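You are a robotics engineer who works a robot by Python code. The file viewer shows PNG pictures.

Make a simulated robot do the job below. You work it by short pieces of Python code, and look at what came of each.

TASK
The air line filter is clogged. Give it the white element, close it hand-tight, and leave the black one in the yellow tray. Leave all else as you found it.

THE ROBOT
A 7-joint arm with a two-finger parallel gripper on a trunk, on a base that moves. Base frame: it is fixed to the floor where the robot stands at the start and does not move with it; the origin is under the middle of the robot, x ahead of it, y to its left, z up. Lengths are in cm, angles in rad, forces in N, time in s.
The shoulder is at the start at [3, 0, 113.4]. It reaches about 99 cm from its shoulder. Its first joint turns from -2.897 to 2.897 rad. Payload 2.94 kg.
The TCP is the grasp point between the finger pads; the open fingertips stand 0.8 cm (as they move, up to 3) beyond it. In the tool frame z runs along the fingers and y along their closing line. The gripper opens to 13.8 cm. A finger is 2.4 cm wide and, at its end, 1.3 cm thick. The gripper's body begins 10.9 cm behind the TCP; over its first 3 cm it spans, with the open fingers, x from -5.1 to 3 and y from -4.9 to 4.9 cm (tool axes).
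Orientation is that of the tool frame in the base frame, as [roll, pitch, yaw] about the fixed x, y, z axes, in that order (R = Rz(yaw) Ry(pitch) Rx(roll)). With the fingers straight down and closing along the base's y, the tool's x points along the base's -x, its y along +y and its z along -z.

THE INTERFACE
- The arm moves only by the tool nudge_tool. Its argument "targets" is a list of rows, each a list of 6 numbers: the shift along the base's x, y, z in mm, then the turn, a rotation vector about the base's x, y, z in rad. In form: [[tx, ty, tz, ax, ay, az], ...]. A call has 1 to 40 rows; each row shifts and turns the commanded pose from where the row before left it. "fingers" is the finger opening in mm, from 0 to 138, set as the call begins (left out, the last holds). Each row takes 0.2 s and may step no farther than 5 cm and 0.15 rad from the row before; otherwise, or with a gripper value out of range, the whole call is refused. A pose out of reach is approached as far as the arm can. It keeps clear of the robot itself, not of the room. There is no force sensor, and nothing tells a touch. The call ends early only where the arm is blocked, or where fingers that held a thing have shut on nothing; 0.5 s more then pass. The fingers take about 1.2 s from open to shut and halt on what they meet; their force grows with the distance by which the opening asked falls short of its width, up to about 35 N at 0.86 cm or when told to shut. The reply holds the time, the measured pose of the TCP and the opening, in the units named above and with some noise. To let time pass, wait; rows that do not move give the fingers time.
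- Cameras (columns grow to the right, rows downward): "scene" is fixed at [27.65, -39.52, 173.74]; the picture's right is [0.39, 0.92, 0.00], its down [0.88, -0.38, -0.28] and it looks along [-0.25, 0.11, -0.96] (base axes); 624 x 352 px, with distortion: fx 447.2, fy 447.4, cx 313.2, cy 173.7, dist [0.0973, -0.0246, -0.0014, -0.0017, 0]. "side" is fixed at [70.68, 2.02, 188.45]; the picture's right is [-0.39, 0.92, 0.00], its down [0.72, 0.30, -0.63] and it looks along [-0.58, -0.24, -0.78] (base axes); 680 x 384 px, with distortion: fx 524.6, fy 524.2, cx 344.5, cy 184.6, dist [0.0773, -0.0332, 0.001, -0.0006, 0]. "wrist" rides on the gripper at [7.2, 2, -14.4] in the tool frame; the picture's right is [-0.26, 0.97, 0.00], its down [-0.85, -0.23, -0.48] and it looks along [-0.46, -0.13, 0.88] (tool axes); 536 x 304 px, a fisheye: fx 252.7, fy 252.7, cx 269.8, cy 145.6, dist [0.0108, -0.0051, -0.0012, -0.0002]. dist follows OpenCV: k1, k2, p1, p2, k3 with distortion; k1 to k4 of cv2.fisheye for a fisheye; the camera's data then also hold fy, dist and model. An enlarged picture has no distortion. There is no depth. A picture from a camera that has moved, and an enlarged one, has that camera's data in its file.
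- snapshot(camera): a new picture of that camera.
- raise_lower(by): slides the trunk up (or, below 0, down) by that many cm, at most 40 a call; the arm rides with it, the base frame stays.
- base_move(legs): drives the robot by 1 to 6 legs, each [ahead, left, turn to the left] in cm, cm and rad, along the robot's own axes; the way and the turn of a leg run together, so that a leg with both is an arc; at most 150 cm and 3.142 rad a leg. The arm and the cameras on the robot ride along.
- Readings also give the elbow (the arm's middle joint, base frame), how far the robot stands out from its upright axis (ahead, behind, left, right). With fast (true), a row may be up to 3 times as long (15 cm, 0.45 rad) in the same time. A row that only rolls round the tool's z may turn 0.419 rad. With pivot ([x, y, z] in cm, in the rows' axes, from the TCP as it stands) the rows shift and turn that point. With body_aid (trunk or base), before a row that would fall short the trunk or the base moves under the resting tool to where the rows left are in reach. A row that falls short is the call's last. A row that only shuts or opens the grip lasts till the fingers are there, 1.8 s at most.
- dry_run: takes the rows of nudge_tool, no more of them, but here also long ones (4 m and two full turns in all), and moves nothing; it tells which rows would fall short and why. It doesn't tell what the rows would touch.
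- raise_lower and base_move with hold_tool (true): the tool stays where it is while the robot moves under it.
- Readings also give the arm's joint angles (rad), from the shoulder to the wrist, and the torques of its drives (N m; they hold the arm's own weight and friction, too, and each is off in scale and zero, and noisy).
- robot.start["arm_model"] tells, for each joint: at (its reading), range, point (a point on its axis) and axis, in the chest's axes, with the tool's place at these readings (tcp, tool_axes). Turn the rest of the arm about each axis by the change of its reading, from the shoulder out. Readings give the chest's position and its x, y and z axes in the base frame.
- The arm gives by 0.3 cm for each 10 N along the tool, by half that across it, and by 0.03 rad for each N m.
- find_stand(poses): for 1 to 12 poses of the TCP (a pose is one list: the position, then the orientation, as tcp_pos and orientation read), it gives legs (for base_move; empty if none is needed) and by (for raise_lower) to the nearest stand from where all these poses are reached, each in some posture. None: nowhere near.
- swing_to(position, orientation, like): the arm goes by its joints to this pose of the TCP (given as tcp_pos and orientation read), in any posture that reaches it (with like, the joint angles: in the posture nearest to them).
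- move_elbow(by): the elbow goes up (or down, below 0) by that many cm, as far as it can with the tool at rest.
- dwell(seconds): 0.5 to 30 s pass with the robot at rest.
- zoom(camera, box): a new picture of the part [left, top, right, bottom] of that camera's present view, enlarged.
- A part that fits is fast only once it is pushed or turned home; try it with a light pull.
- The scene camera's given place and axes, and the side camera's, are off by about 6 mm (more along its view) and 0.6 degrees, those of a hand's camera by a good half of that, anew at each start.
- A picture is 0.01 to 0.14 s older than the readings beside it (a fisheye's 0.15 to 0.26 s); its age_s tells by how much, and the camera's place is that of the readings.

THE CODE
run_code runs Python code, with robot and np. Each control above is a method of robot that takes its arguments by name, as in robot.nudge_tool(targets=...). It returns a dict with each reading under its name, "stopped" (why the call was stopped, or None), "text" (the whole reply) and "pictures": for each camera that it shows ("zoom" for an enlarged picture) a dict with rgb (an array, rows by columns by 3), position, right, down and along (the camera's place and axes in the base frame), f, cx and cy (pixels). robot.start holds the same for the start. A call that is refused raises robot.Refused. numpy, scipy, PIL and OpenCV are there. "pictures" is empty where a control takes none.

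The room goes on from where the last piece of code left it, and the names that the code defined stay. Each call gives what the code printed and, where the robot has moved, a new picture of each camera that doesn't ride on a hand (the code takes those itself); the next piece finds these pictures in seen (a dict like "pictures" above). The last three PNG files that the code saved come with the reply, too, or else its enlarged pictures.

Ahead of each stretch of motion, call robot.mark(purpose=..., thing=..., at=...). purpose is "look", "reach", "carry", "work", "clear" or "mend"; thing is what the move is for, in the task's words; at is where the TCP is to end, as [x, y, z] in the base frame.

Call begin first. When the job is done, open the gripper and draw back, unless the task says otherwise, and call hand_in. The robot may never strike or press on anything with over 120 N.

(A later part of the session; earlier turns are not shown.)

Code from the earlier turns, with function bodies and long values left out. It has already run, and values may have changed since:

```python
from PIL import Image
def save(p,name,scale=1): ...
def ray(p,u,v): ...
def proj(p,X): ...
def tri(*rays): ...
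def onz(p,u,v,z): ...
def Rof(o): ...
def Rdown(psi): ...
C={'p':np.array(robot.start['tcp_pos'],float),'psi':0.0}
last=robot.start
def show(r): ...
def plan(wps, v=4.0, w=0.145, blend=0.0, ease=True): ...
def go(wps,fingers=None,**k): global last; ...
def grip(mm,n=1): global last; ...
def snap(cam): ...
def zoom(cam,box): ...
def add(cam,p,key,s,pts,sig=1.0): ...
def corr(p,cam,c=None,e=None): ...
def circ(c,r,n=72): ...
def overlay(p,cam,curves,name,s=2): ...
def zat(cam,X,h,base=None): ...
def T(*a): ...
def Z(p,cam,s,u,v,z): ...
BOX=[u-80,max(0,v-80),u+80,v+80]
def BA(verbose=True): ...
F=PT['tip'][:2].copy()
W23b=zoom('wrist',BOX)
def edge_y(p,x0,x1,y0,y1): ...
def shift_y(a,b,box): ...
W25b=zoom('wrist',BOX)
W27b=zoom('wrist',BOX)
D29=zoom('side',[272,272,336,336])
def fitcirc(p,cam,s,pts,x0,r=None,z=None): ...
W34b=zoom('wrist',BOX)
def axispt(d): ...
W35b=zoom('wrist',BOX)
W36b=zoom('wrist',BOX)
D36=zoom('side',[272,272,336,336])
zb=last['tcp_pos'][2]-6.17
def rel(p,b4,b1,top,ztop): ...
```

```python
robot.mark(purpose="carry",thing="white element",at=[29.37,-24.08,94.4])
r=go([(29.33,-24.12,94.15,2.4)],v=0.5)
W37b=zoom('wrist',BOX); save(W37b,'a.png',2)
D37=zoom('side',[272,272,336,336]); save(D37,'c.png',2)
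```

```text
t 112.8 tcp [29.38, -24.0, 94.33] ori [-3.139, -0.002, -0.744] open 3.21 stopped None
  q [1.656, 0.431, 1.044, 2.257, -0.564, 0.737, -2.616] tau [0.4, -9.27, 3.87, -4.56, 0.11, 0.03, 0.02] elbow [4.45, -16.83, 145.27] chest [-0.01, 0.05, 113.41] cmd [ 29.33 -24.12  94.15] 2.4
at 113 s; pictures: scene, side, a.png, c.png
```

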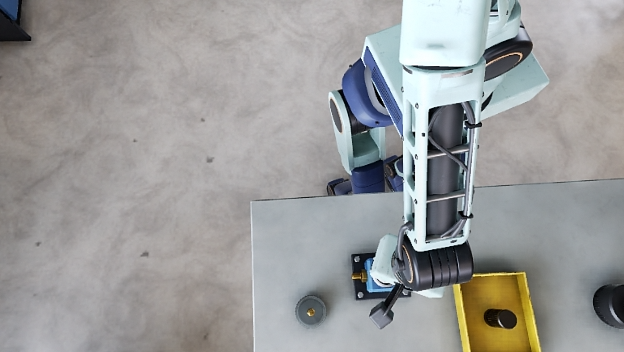

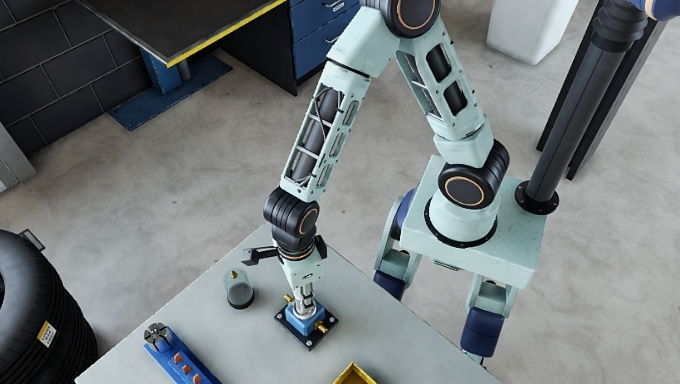

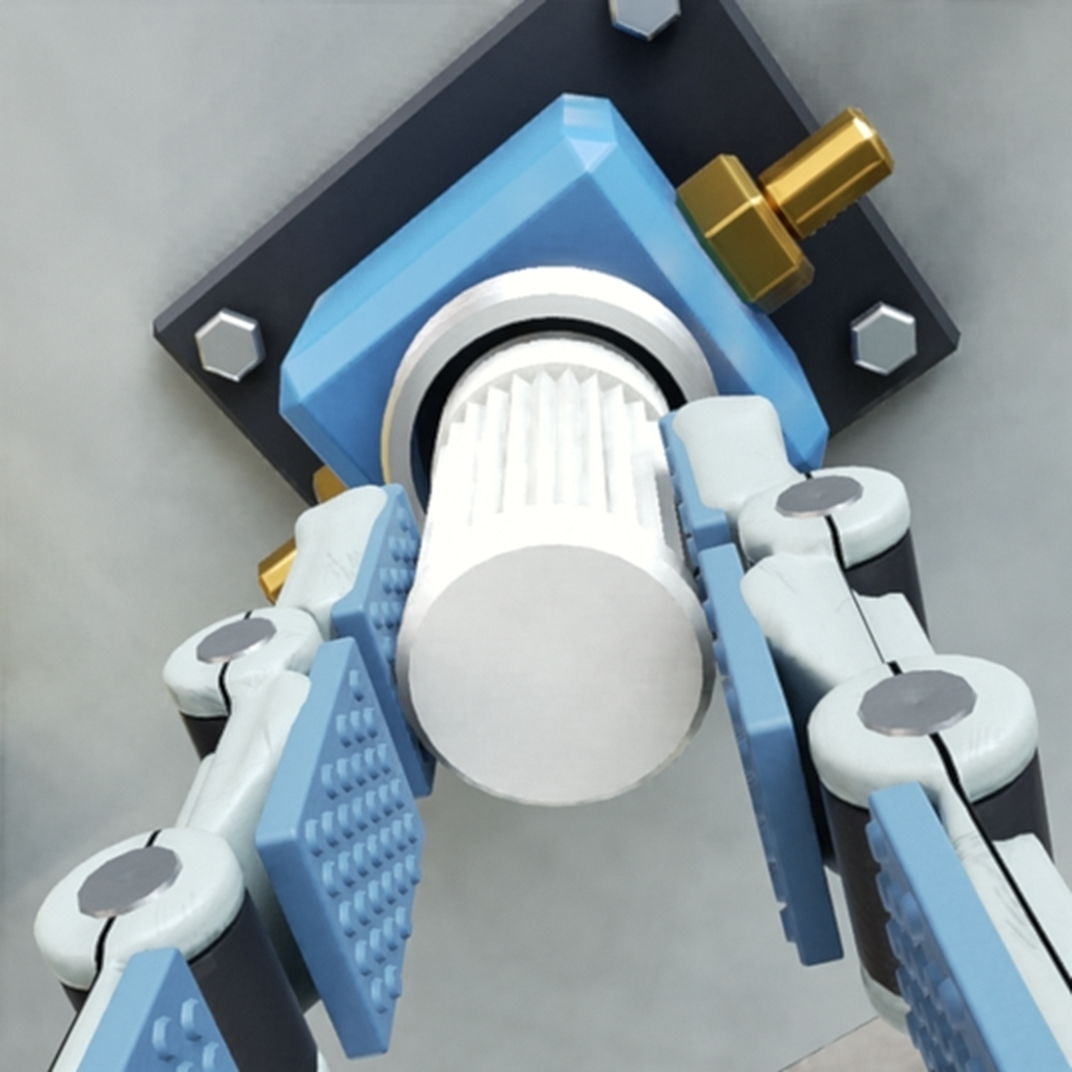

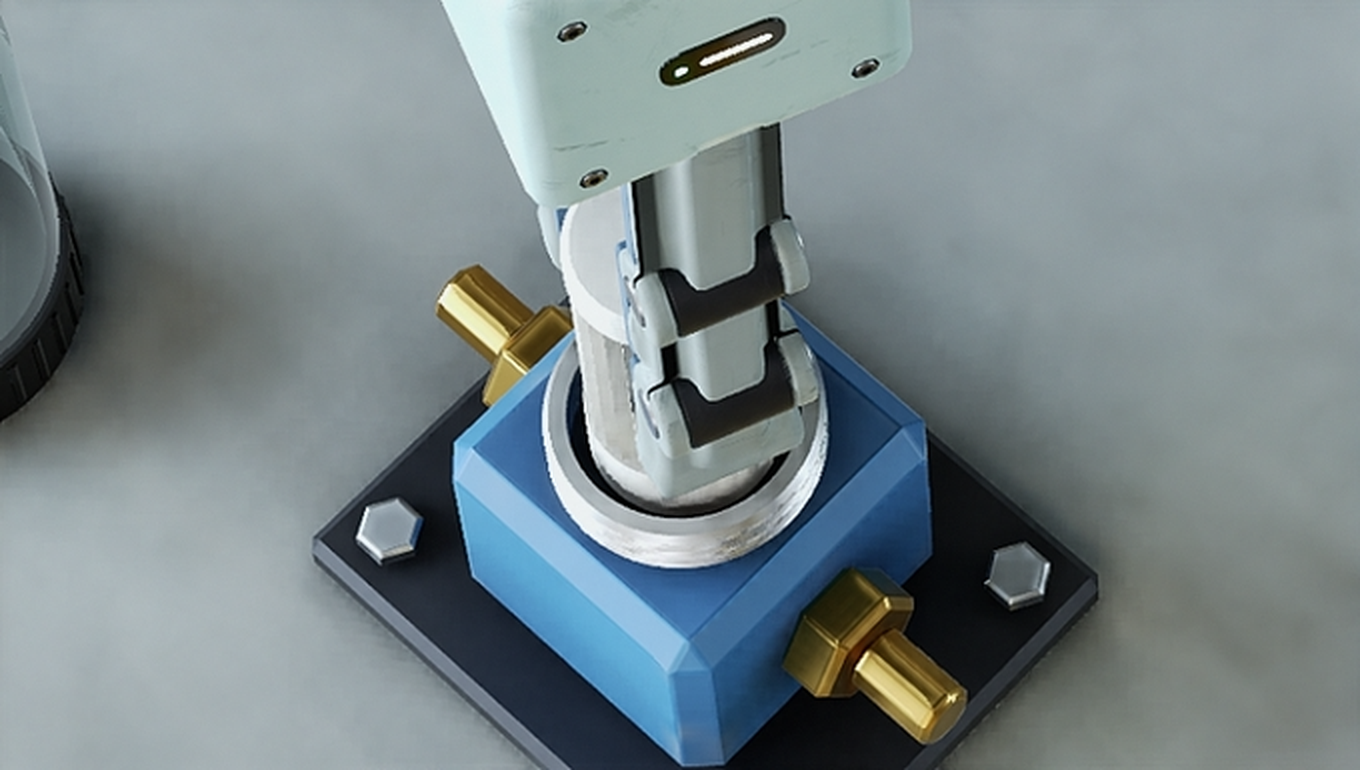

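```python
robot.mark(purpose="work",thing="white element",at=[29.37,-24.08,94.1])
r=go([(29.35,-24.10,93.92,2.1),(29.37,-24.08,93.8,-3.45)],v=0.15,w=0.28)
W38b=zoom('wrist',BOX); save(W38b,'a.png',2)
D38=zoom('side',[272,272,336,336]); save(D38,'c.png',2)
```

```text
t 117.7 tcp [29.33, -24.07, 94.15] ori [-3.139, -0.005, -0.31] open 3.21 stopped None
  q [0.559, 0.251, -0.201, 2.258, 0.091, 0.635, 2.625] tau [-0.66, -8.73, -0.91, -2.87, -0.01, -0.03, 0.12] elbow [13.03, -7.17, 147.08] chest [-0.1, 0.06, 113.39] cmd [ 29.37 -24.08  93.8 ] -3.45
at 118 s; pictures: scene, side, a.png, c.png
```

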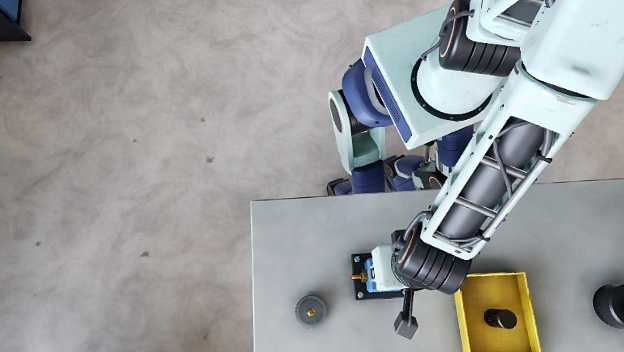

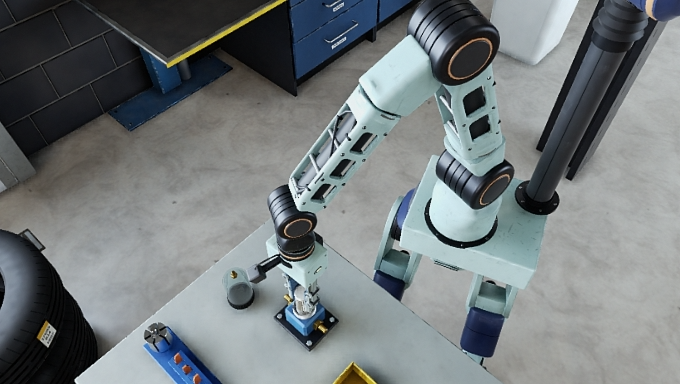

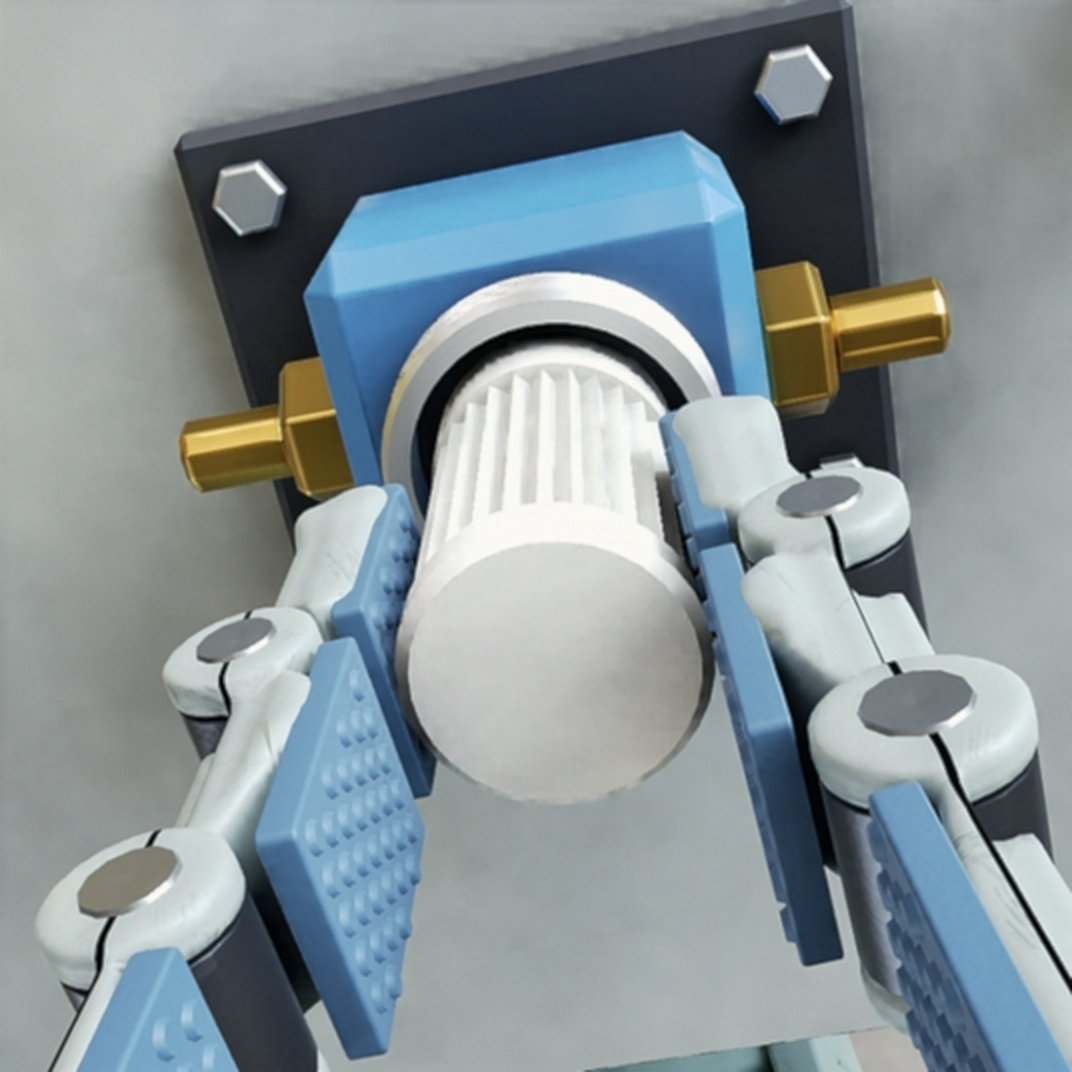

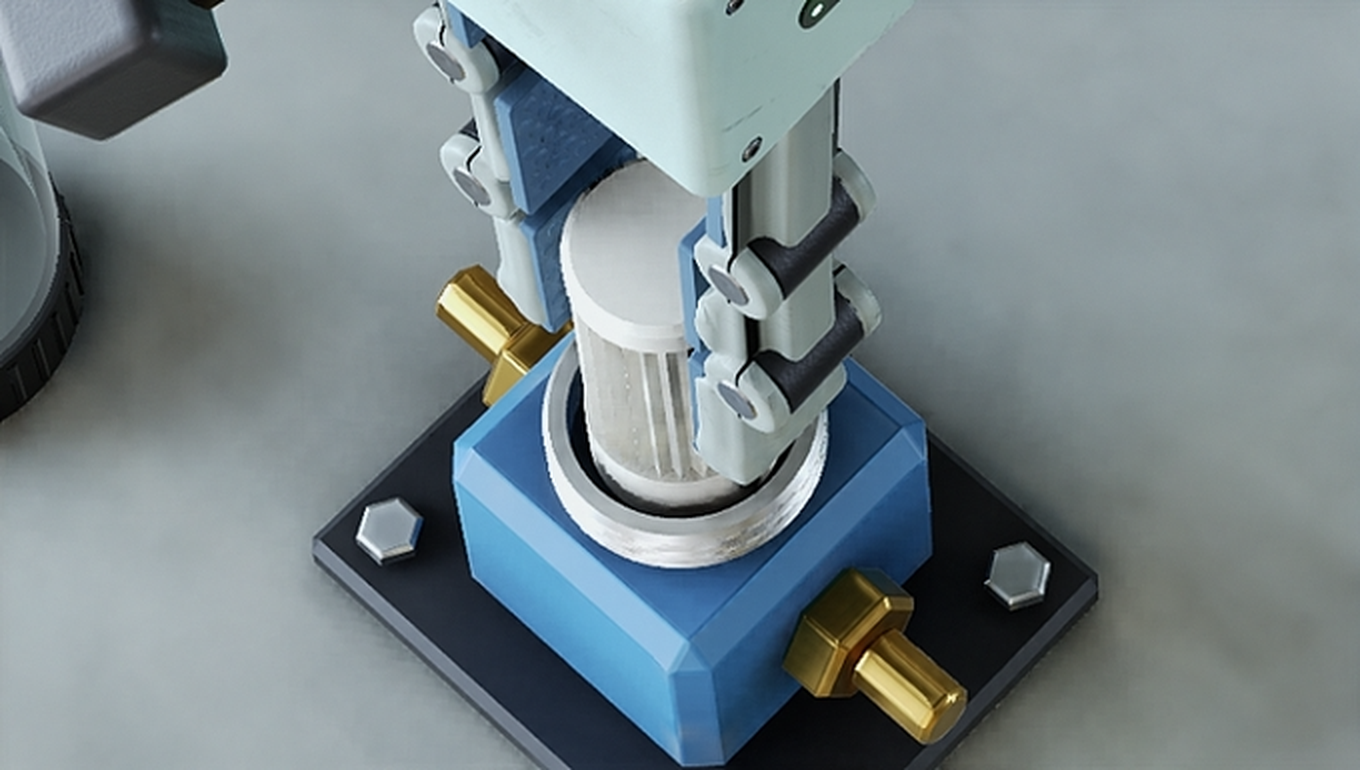

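```python
robot.mark(purpose="work",thing="white element",at=[29.37,-24.08,94.15])
r=go([(29.37,-24.08,94.5,-3.45)],v=0.35,ease=False)
if r['tcp_pos'][2]<94.35:
    robot.mark(purpose="reach",thing="white element",at=[29.37,-24.08,94.15])
    r=grip(54)
    D39=zoom('side',[272,272,336,336])
    r=go([(29.38,-24.08,94.1,2.4)],w=0.41)
    r=grip(0)
    W39b=zoom('wrist',BOX)
    robot.mark(purpose="work",thing="white element",at=[29.37,-24.08,94.0])
    r=go([(29.37,-24.08,93.9,-3.45)],w=0.3)
W40b=zoom('wrist',BOX); save(W40b,'a.png',2)
D40=zoom('side',[272,272,336,336]); save(D40,'c.png',2)
```

```text
t 118.5 tcp [29.33, -24.07, 94.15] ori [-3.14, -0.005, -0.31] open 3.21 stopped None
  q [0.557, 0.246, -0.202, 2.262, 0.091, 0.635, 2.625] tau [-0.69, -16.29, -1.11, -5.39, -0.22, 0.77, 0.08] elbow [13.06, -6.96, 147.39] chest [0.11, -0.11, 113.4] cmd [ 29.37 -24.08  94.5 ] -3.45
t 119.3 tcp [29.26, -23.96, 94.59] ori [-3.141, 0.0, -0.313] open 5.37 stopped None
  q [0.553, 0.243, -0.206, 2.253, 0.086, 0.653, 2.634] tau [-0.76, -11.72, 0.11, -4.81, 0.07, -0.03, 0.05] elbow [13.06, -6.96, 147.39] chest [0.0, 0.06, 113.48] cmd [ 29.37 -24.08  94.5 ] -3.45
t 123.0 tcp [29.37, -24.0, 93.96] ori [3.14, -0.001, -0.738] open 5.37 stopped None
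  q [1.6, 0.412, 0.976, 2.26, -0.531, 0.712, -2.649] tau [-0.28, -10.48, 3.57, -4.61, 0.17, 0.07, 0.01] elbow [5.46, -16.32, 145.56] chest [-0.1, 0.1, 113.41] cmd [ 29.38 -24.08  94.1 ] 2.4
t 123.7 tcp [29.37, -24.0, 93.98] ori [3.141, -0.004, -0.746] open 3.19 stopped None
  q [1.599, 0.41, 0.976, 2.26, -0.529, 0.712, -2.646] tau [-0.64, -10.58, 3.51, -4.51, 0.01, -0.1, 0.04] elbow [5.46, -16.32, 145.56] chest [-0.11, 0.1, 113.4] cmd [ 29.38 -24.08  94.1 ] 2.4
t 128.3 tcp [29.3, -24.2, 93.81] ori [3.141, 0.0, -0.319] open 3.19 stopped None
  q [0.522, 0.26, -0.241, 2.26, 0.106, 0.63, 2.62] tau [-1.27, -12.03, -0.79, -4.67, 0.06, -0.06, 0.09] elbow [13.34, -6.97, 147.41] chest [0.05, 0.09, 113.49] cmd [ 29.37 -24.08  93.9 ] -3.45
at 128 s; pictures: scene, side, a.png, c.png
```

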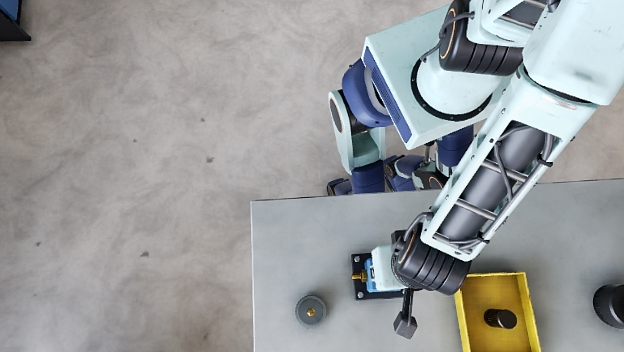

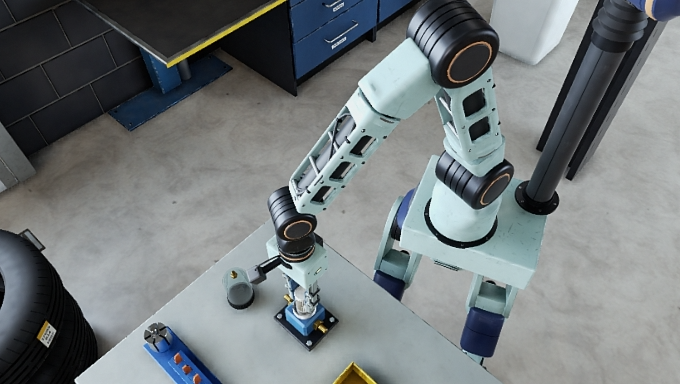

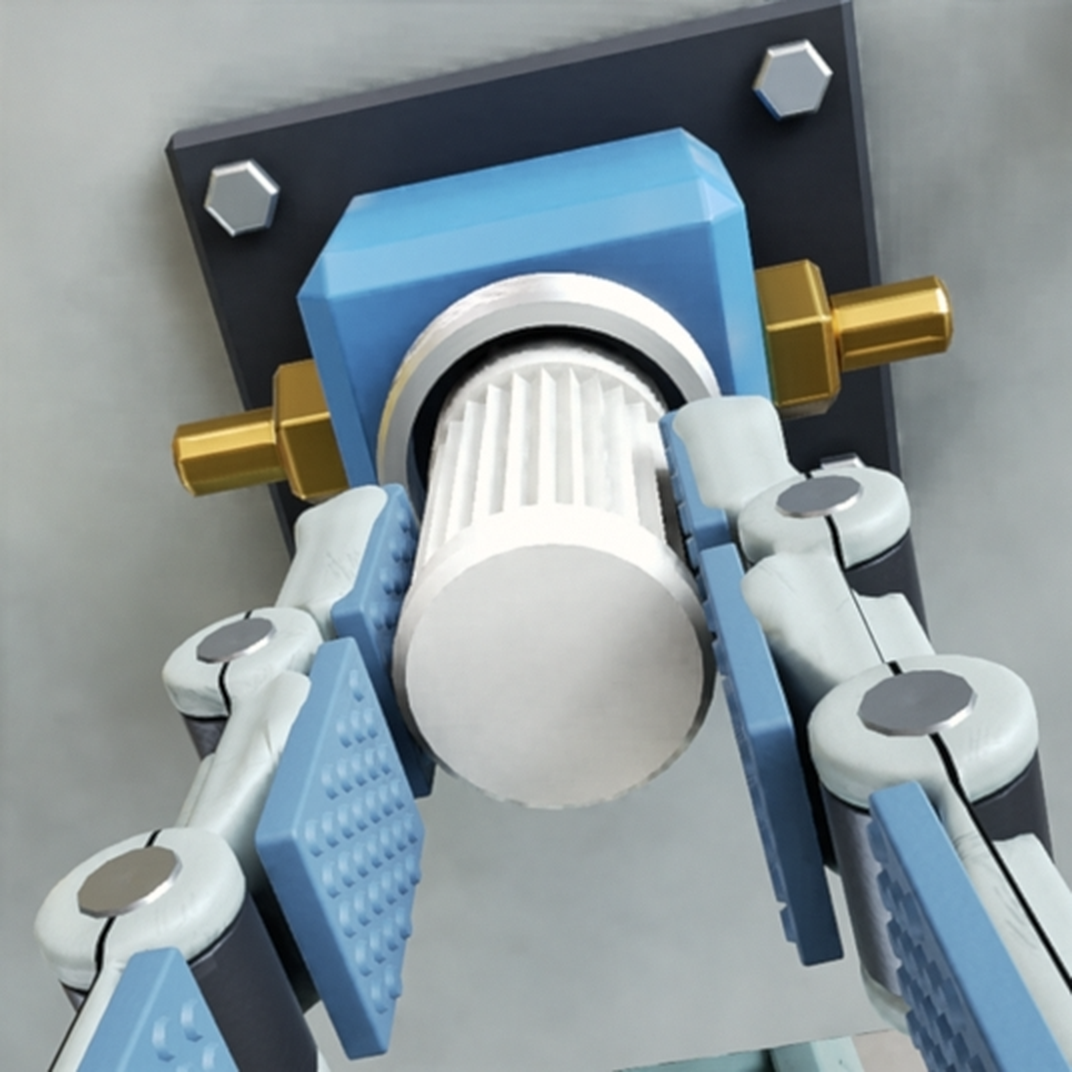

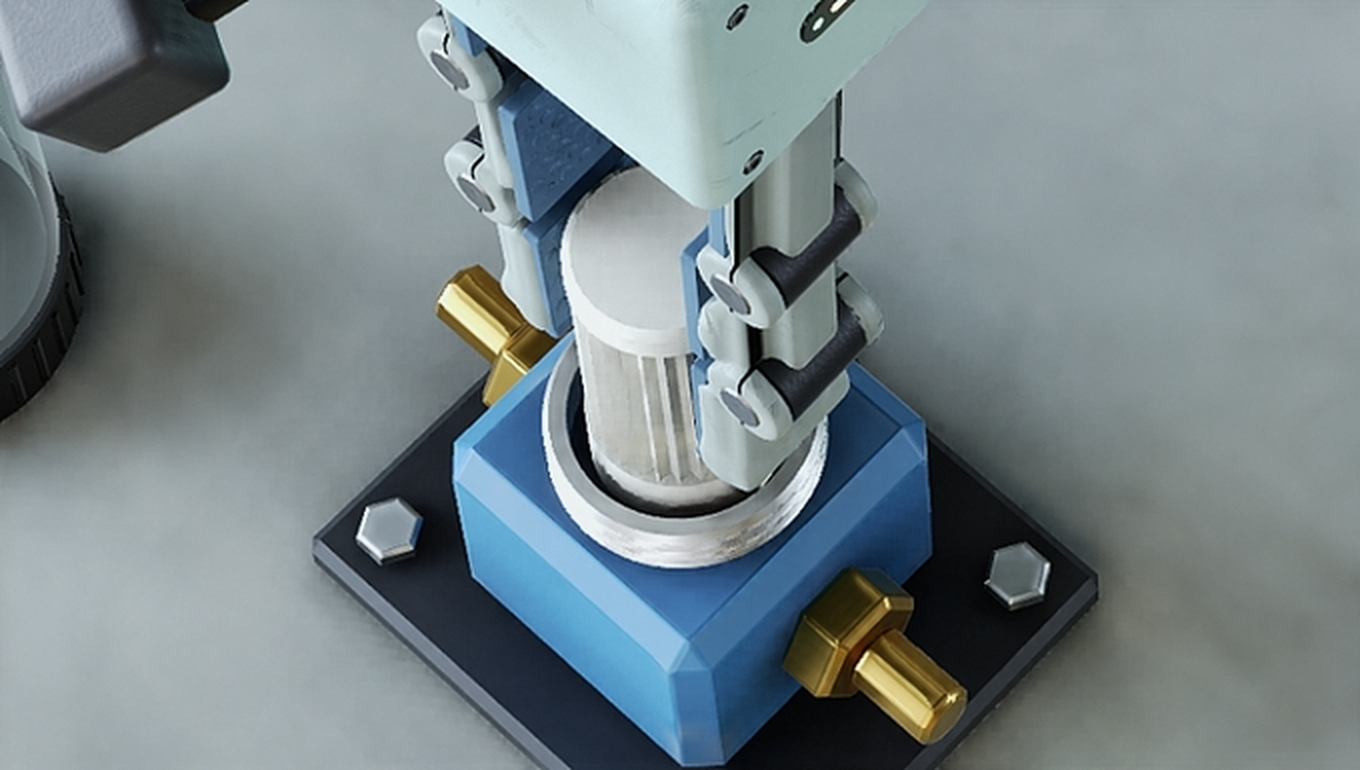

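```python
robot.mark(purpose="reach",thing="white element",at=[29.37,-24.08,93.95])
r=grip(54)
r=go([(29.38,-24.08,93.98,2.4)],w=0.41)
r=grip(0)
W41b=zoom('wrist',BOX)
robot.mark(purpose="work",thing="white element",at=[29.37,-24.08,93.85])
r=go([(29.37,-24.08,93.83,-2.6)],w=0.3)
if abs(r['joint torques'][6])<0.22:
    r=go([(29.37,-24.08,93.8,-3.45)],w=0.2)
W42b=zoom('wrist',BOX); save(W42b,'a.png',2)
D42=zoom('side',[272,272,336,336]); save(D42,'c.png',2)
```

```text
t 129.0 tcp [29.3, -24.2, 93.81] ori [3.141, 0.0, -0.319] open 5.38 stopped None
  q [0.522, 0.26, -0.241, 2.26, 0.106, 0.63, 2.62] tau [-0.59, -12.24, -0.56, -4.85, 0.03, -0.01, 0.01] elbow [13.34, -6.97, 147.41] chest [0.05, 0.09, 113.49] cmd [ 29.37 -24.08  93.9 ] -3.45
t 132.6 tcp [29.26, -24.1, 93.97] ori [3.139, -0.001, -0.739] open 5.38 stopped None
  q [1.593, 0.403, 0.967, 2.262, -0.522, 0.71, -2.656] tau [-0.63, -9.97, 3.12, -4.8, 0.07, 0.06, 0.1] elbow [5.4, -16.12, 145.95] chest [-0.03, -0.1, 113.47] cmd [ 29.38 -24.08  93.98] 2.4
t 133.4 tcp [29.29, -24.07, 93.97] ori [3.14, -0.002, -0.744] open 3.28 stopped None
  q [1.592, 0.403, 0.967, 2.262, -0.52, 0.71, -2.653] tau [-1.04, -10.78, 3.25, -4.65, -0.03, -0.04, 0.06] elbow [5.4, -16.12, 145.95] chest [-0.03, -0.1, 113.47] cmd [ 29.38 -24.08  93.98] 2.4
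t 137.4 tcp [29.22, -24.06, 93.94] ori [3.139, 0.001, 0.532] open 3.28 stopped None
  q [0.674, 0.253, -0.072, 2.262, 0.026, 0.625, 1.843] tau [-2.0, -12.57, 0.96, -4.35, 0.33, 0.21, 0.07] elbow [12.55, -7.92, 147.01] chest [-0.04, -0.12, 113.45] cmd [ 29.37 -24.08  93.83] -2.6
t 138.9 tcp [29.36, -23.99, 93.84] ori [3.14, 0.002, -0.315] open 3.28 stopped None
  q [0.508, 0.262, -0.253, 2.262, 0.105, 0.63, 2.621] tau [-0.75, -11.87, -0.43, -4.62, 0.27, 0.0, -0.02] elbow [13.59, -6.74, 147.13] chest [-0.03, -0.1, 113.45] cmd [ 29.37 -24.08  93.8 ] -3.45
at 139 s; pictures: scene, side, a.png, c.png
```

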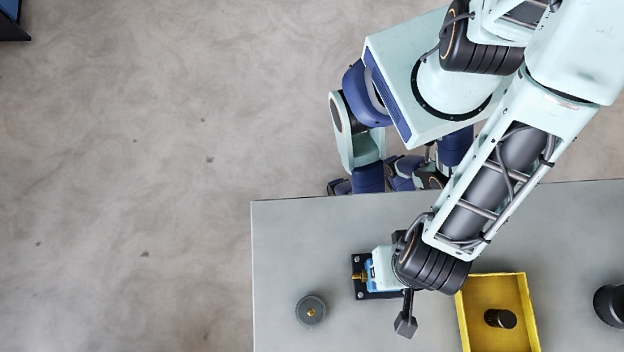

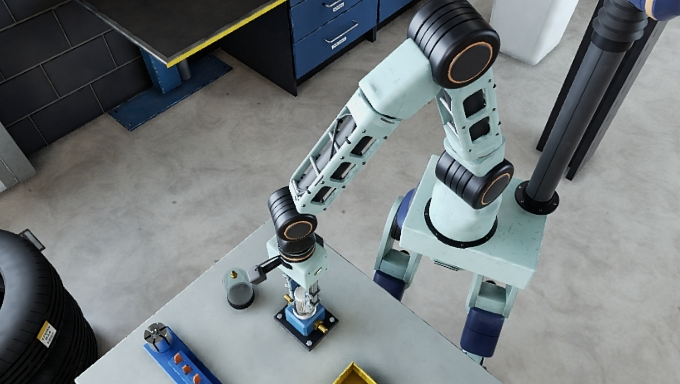

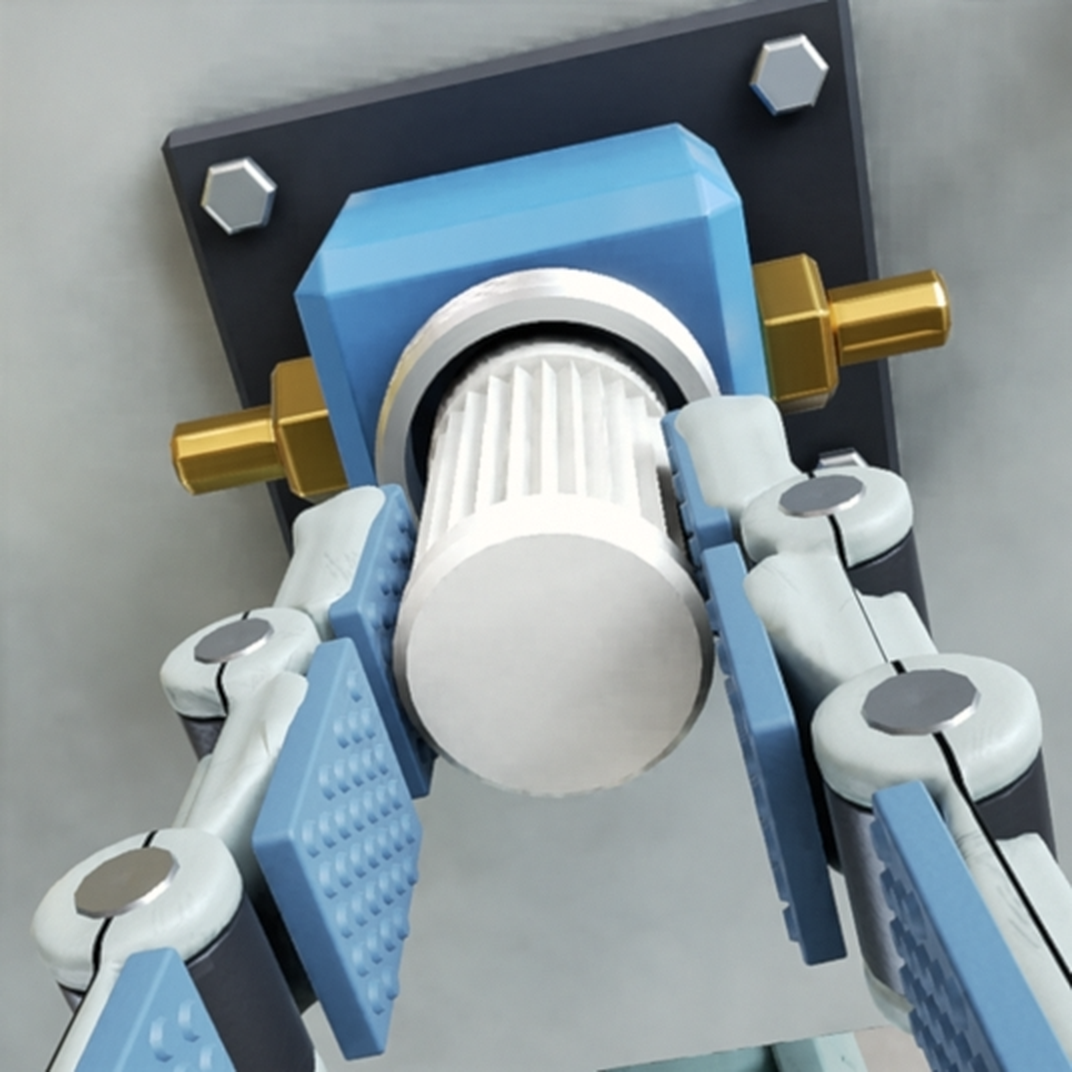

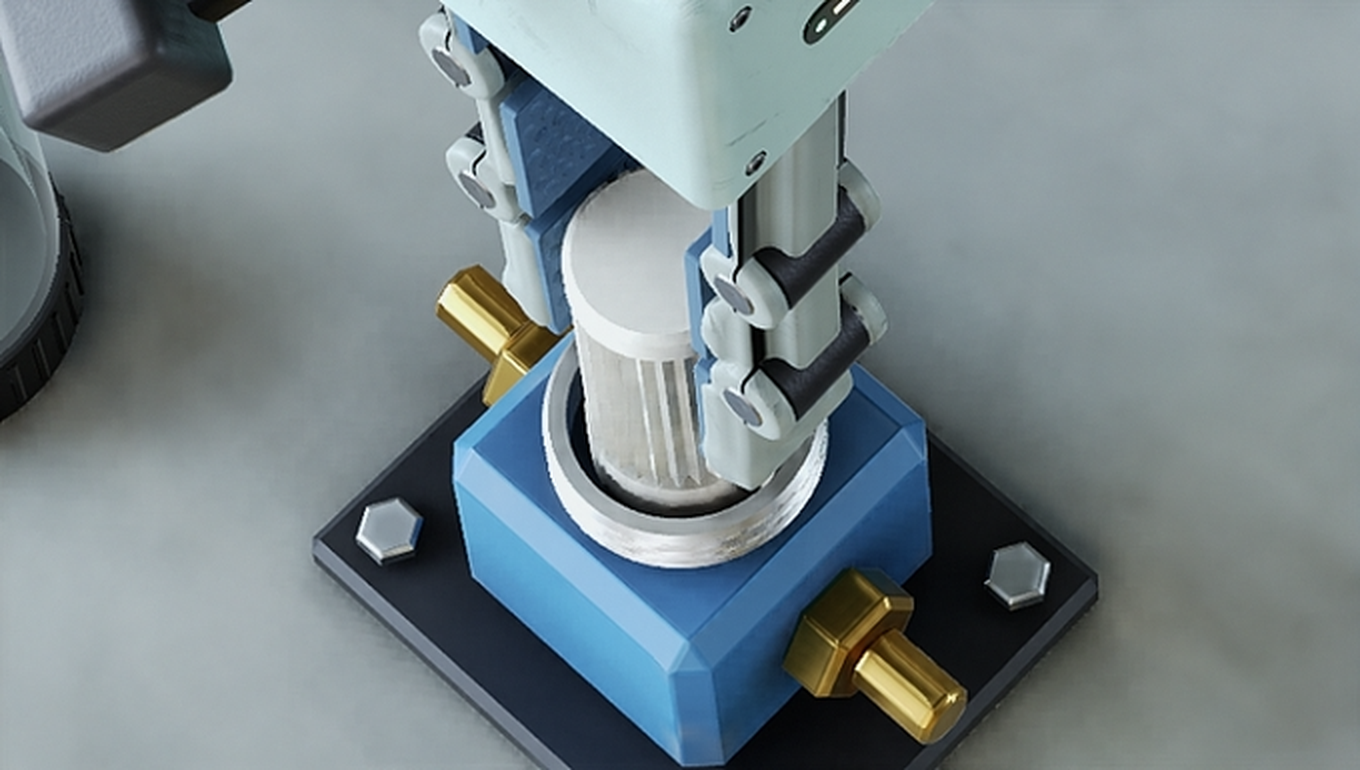

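```python
robot.mark(purpose="reach",thing="white element",at=[29.37,-24.08,93.85])
r=grip(54)
r=go([(29.37,-24.08,93.82,-0.75)],w=0.41)
r=grip(0)
W43b=zoom('wrist',BOX); save(W43b,'b.png',2)
robot.mark(purpose="work",thing="white element",at=[29.37,-24.08,93.8])
r=go([(29.37,-24.08,93.8,-1.55)],w=0.2)
while abs(r['joint torques'][6])<0.2 and C['psi']>-3.3 and not r['stopped']:
    r=go([(29.37,-24.08,93.8,C['psi']-0.17)],w=0.1)
W44b=zoom('wrist',BOX); save(W44b,'a.png',2)
D44=zoom('side',[272,272,336,336]); save(D44,'c.png',2)
```

```text
t 139.4 tcp [29.36, -23.99, 93.84] ori [3.14, 0.002, -0.317] open 5.44 stopped None
  q [0.508, 0.262, -0.253, 2.262, 0.105, 0.63, 2.621] tau [-0.54, -12.45, -0.46, -4.57, -0.02, -0.06, -0.02] elbow [13.59, -6.74, 147.13] chest [-0.03, -0.1, 113.45] cmd [ 29.37 -24.08  93.8 ] -3.45
t 141.5 tcp [29.41, -23.99, 93.83] ori [-3.141, 0.004, 2.391] open 5.44 stopped None
  q [0.993, 0.264, 0.279, 2.262, -0.126, 0.627, 0.131] tau [-1.08, -12.16, 0.52, -4.55, -0.03, 0.0, 0.03] elbow [10.59, -10.03, 147.22] chest [-0.03, -0.1, 113.46] cmd [ 29.37 -24.08  93.82] -0.75
t 142.2 tcp [29.41, -24.01, 93.83] ori [-3.141, 0.004, 2.391] open 3.26 stopped None
  q [0.993, 0.264, 0.279, 2.262, -0.127, 0.627, 0.129] tau [-0.39, -11.99, 0.59, -4.9, 0.07, 0.0, -0.03] elbow [10.59, -10.03, 147.22] chest [-0.03, -0.1, 113.46] cmd [ 29.37 -24.08  93.82] -0.75
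t 143.6 tcp [29.4, -24.01, 93.81] ori [-3.14, 0.003, 1.581] open 3.26 stopped None
  q [0.833, 0.257, 0.103, 2.262, -0.051, 0.625, 0.866] tau [0.51, -10.12, 0.3, -3.84, 0.05, 0.64, 0.04] elbow [11.54, -9.15, 147.66] chest [-0.02, -0.1, 113.47] cmd [ 29.37 -24.08  93.8 ] -1.55
t 144.5 tcp [29.4, -24.01, 93.81] ori [-3.14, 0.003, 1.416] open 3.26 stopped None
  q [0.801, 0.257, 0.068, 2.262, -0.035, 0.625, 1.019] tau [-0.76, -11.87, -0.93, -3.66, -0.02, 0.64, 0.26] elbow [11.74, -8.84, 147.42] chest [-0.01, -0.11, 113.46] cmd [ 29.37 -24.08  93.8 ] -1.72
at 144 s; pictures: scene, side, b.png, a.png, c.png
```

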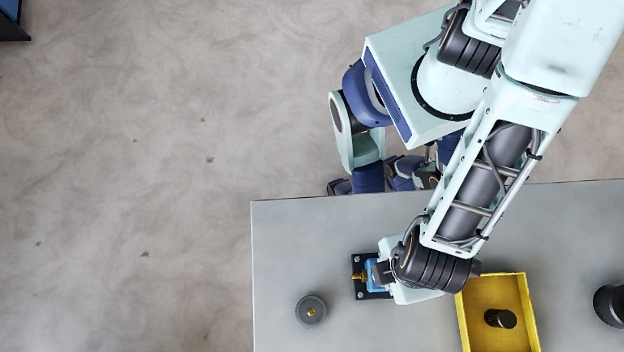

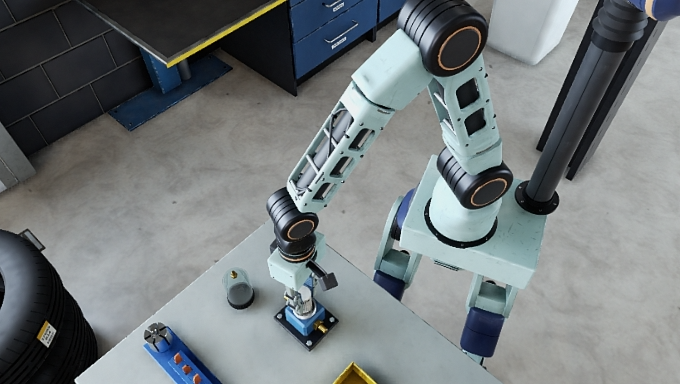

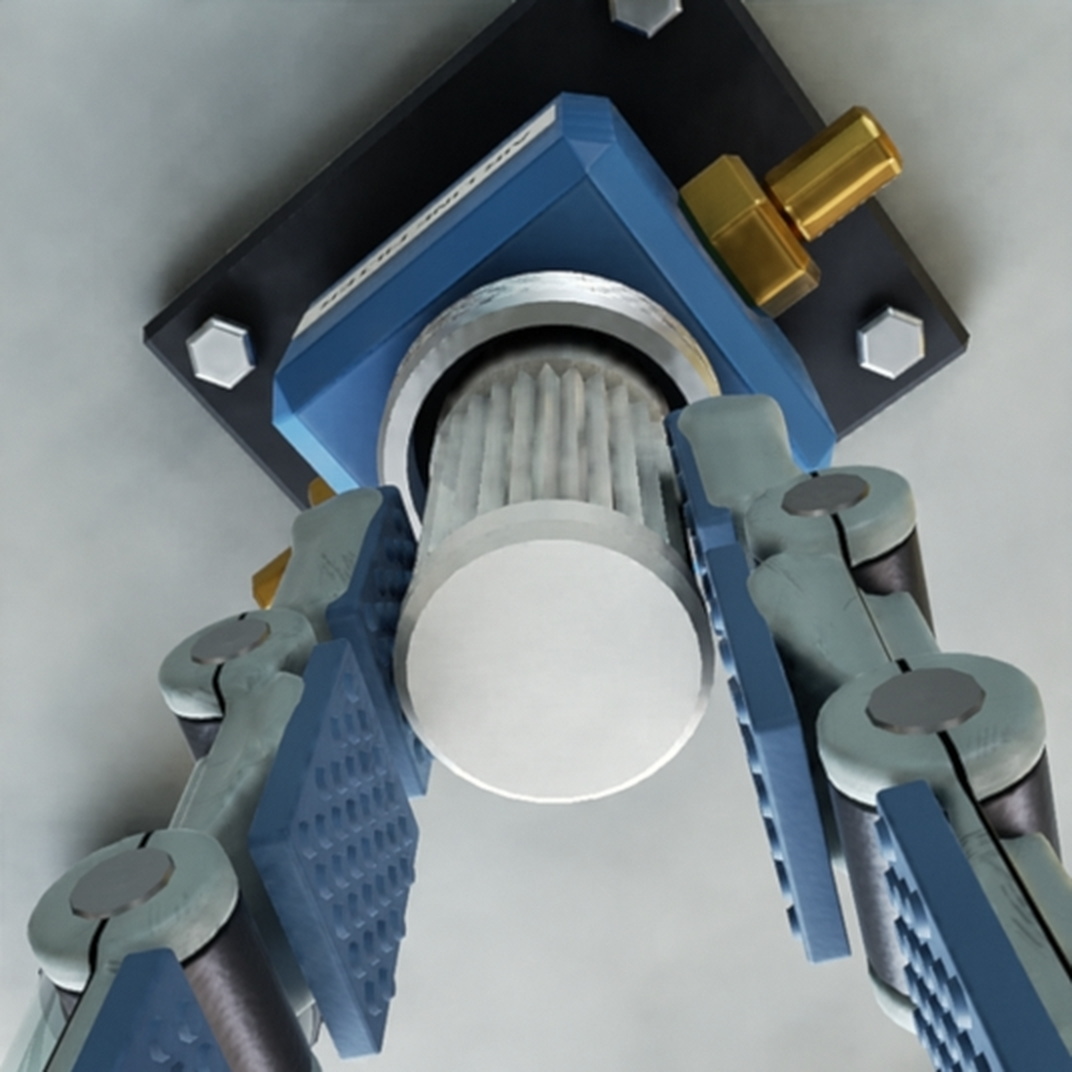

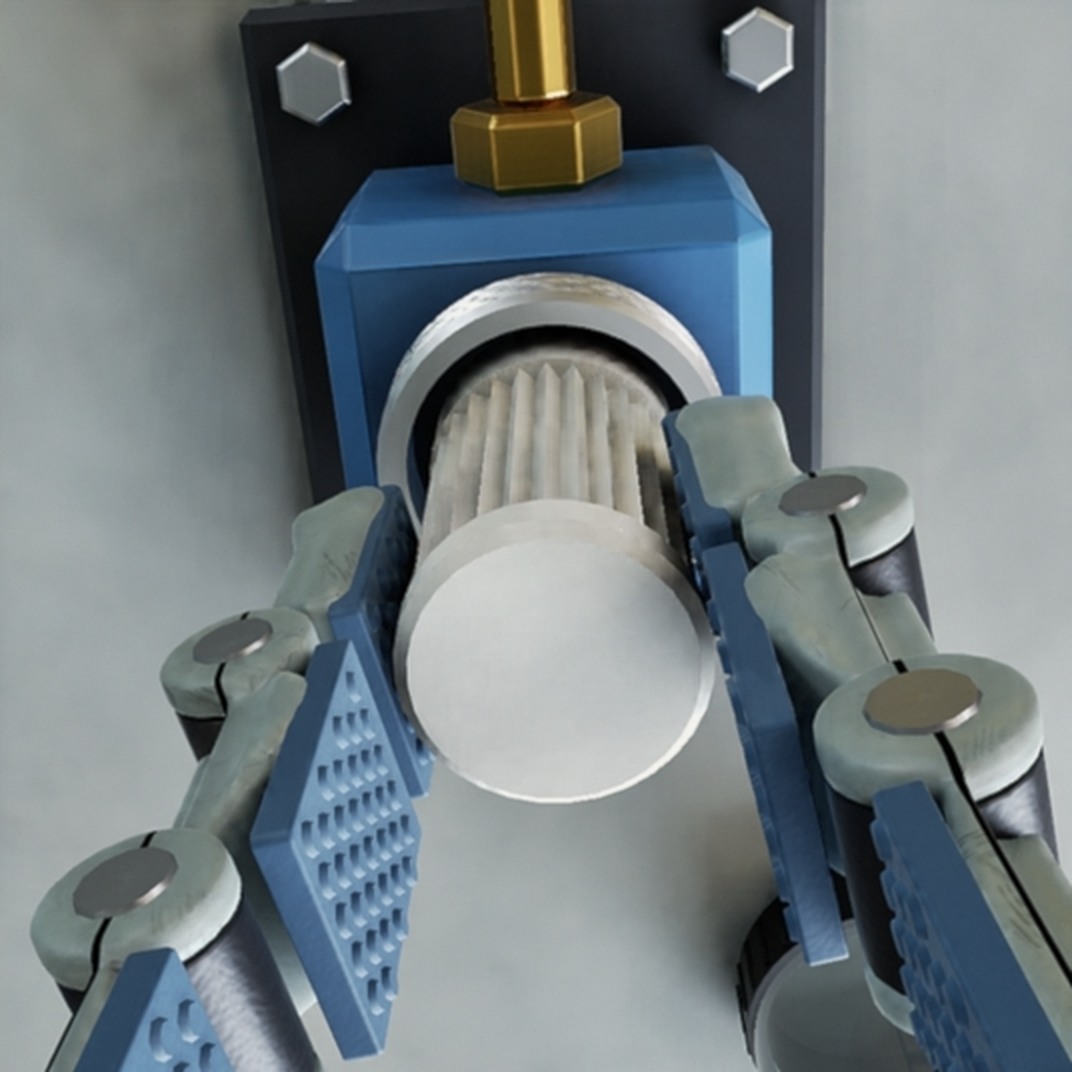

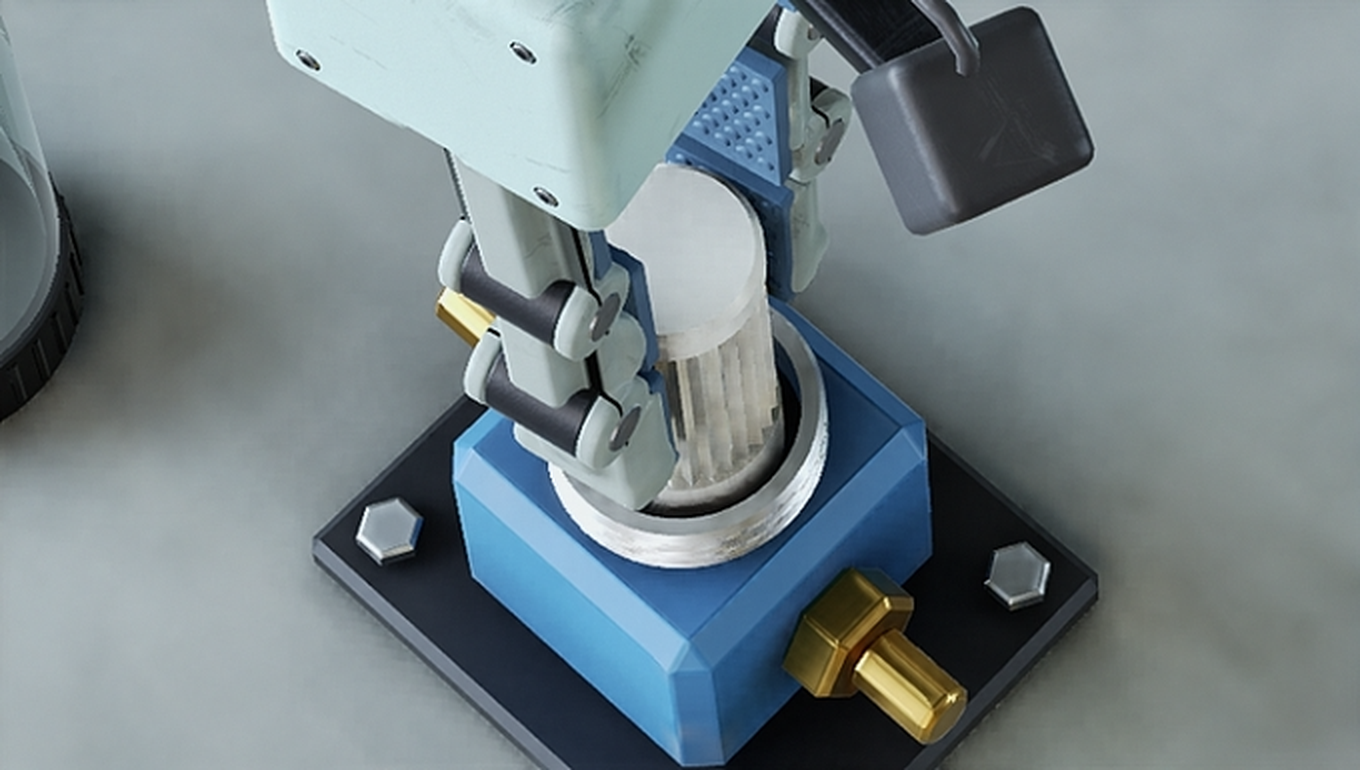

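```python
robot.mark(purpose="work",thing="white element",at=[29.37,-24.08,93.8])
strips=[W44b]
for i in range(2):
    r=go([(29.37,-24.08,93.8,C['psi']-0.1)],w=0.06,ease=False)
    strips.append(zoom('wrist',BOX))
    if abs(r['joint torques'][6])>0.6 or r['stopped']: break
def stripimg(strips,box,name,k=5):
    x0,y0,x1,y1=box
    im=np.vstack([np.array(Image.fromarray(p['rgb'][y0:y1,x0:x1]).resize(((x1-x0)*k,(y1-y0)*k),Image.BICUBIC)) for p in strips])
    im[::3,im.shape[1]//2]=(255,0,0); Image.fromarray(im).save(name)
stripimg(strips,(195,170,355,215),'a.png')
```

```text
t 145.1 tcp [29.4, -24.02, 93.8] ori [-3.139, 0.004, 1.324] open 3.26 stopped None
  q [0.784, 0.257, 0.049, 2.26, -0.026, 0.627, 1.105] tau [-0.97, -12.12, -0.57, -4.48, 0.21, 0.08, 0.24] elbow [12.07, -8.84, 147.51] chest [-0.03, -0.1, 113.46] cmd [ 29.37 -24.08  93.8 ] -1.82
t 145.8 tcp [29.4, -24.01, 93.8] ori [-3.14, 0.004, 1.228] open 3.26 stopped None
  q [0.764, 0.257, 0.03, 2.26, -0.017, 0.625, 1.192] tau [-0.54, -12.1, -0.15, -3.62, 0.2, 0.42, 0.25] elbow [12.09, -8.73, 147.31] chest [-0.01, -0.11, 113.46] cmd [ 29.37 -24.08  93.8 ] -1.92
at 146 s; pictures: scene, side, a.png
```

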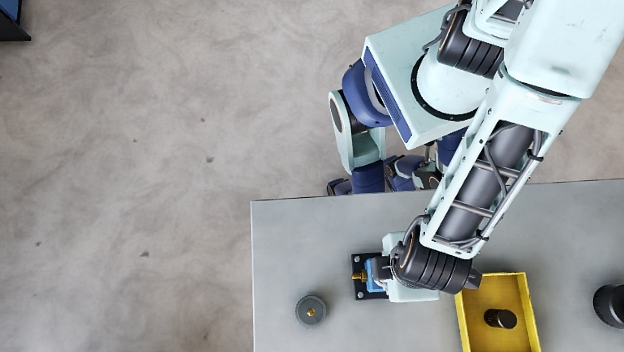

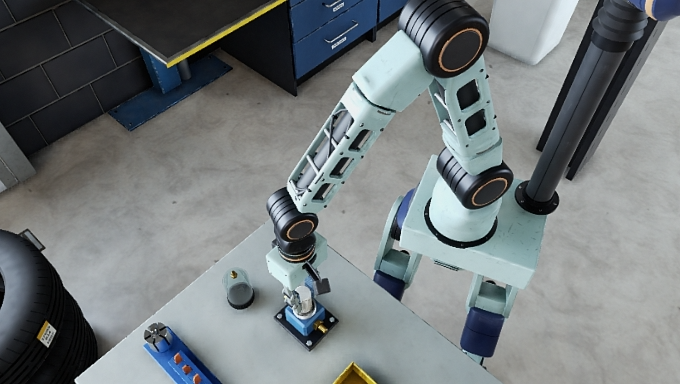

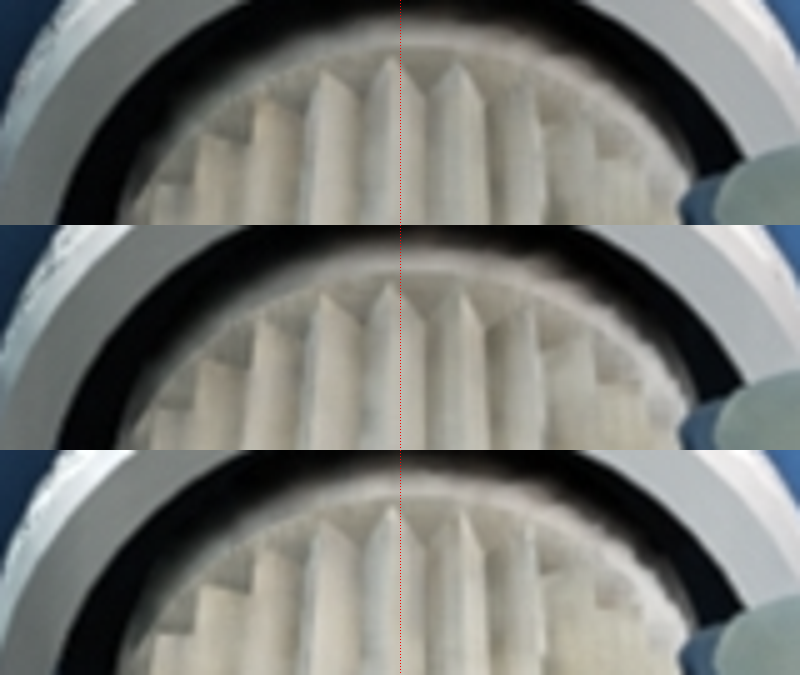

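```python
robot.mark(purpose="work",thing="white element",at=[29.37,-24.08,93.8])
strips=strips[-1:]
for i in range(3):
    r=go([(29.37,-24.08,93.8,C['psi']-0.1)],w=0.06,ease=False)
    strips.append(zoom('wrist',BOX))
    if abs(r['joint torques'][6])>0.45 or r['stopped']: break
stripimg(strips,(195,170,355,215),'a.png')
```

```text
t 146.4 tcp [29.4, -24.01, 93.8] ori [-3.141, 0.004, 1.126] open 3.26 stopped None
  q [0.744, 0.257, 0.007, 2.26, -0.01, 0.627, 1.286] tau [-1.63, -11.97, 0.74, -4.25, 0.62, 0.39, 0.27] elbow [12.11, -8.51, 147.34] chest [-0.04, -0.12, 113.46] cmd [ 29.37 -24.08  93.8 ] -2.02
t 147.2 tcp [29.44, -23.95, 93.8] ori [-3.141, 0.0, 1.032] open 3.26 stopped None
  q [0.731, 0.257, -0.01, 2.258, 0.007, 0.628, 1.365] tau [-0.67, -12.64, -0.64, -4.33, 0.33, 0.07, 0.71] elbow [12.48, -8.39, 147.61] chest [-0.02, -0.09, 113.46] cmd [ 29.37 -24.08  93.8 ] -2.12
at 147 s; pictures: scene, side, a.png
```

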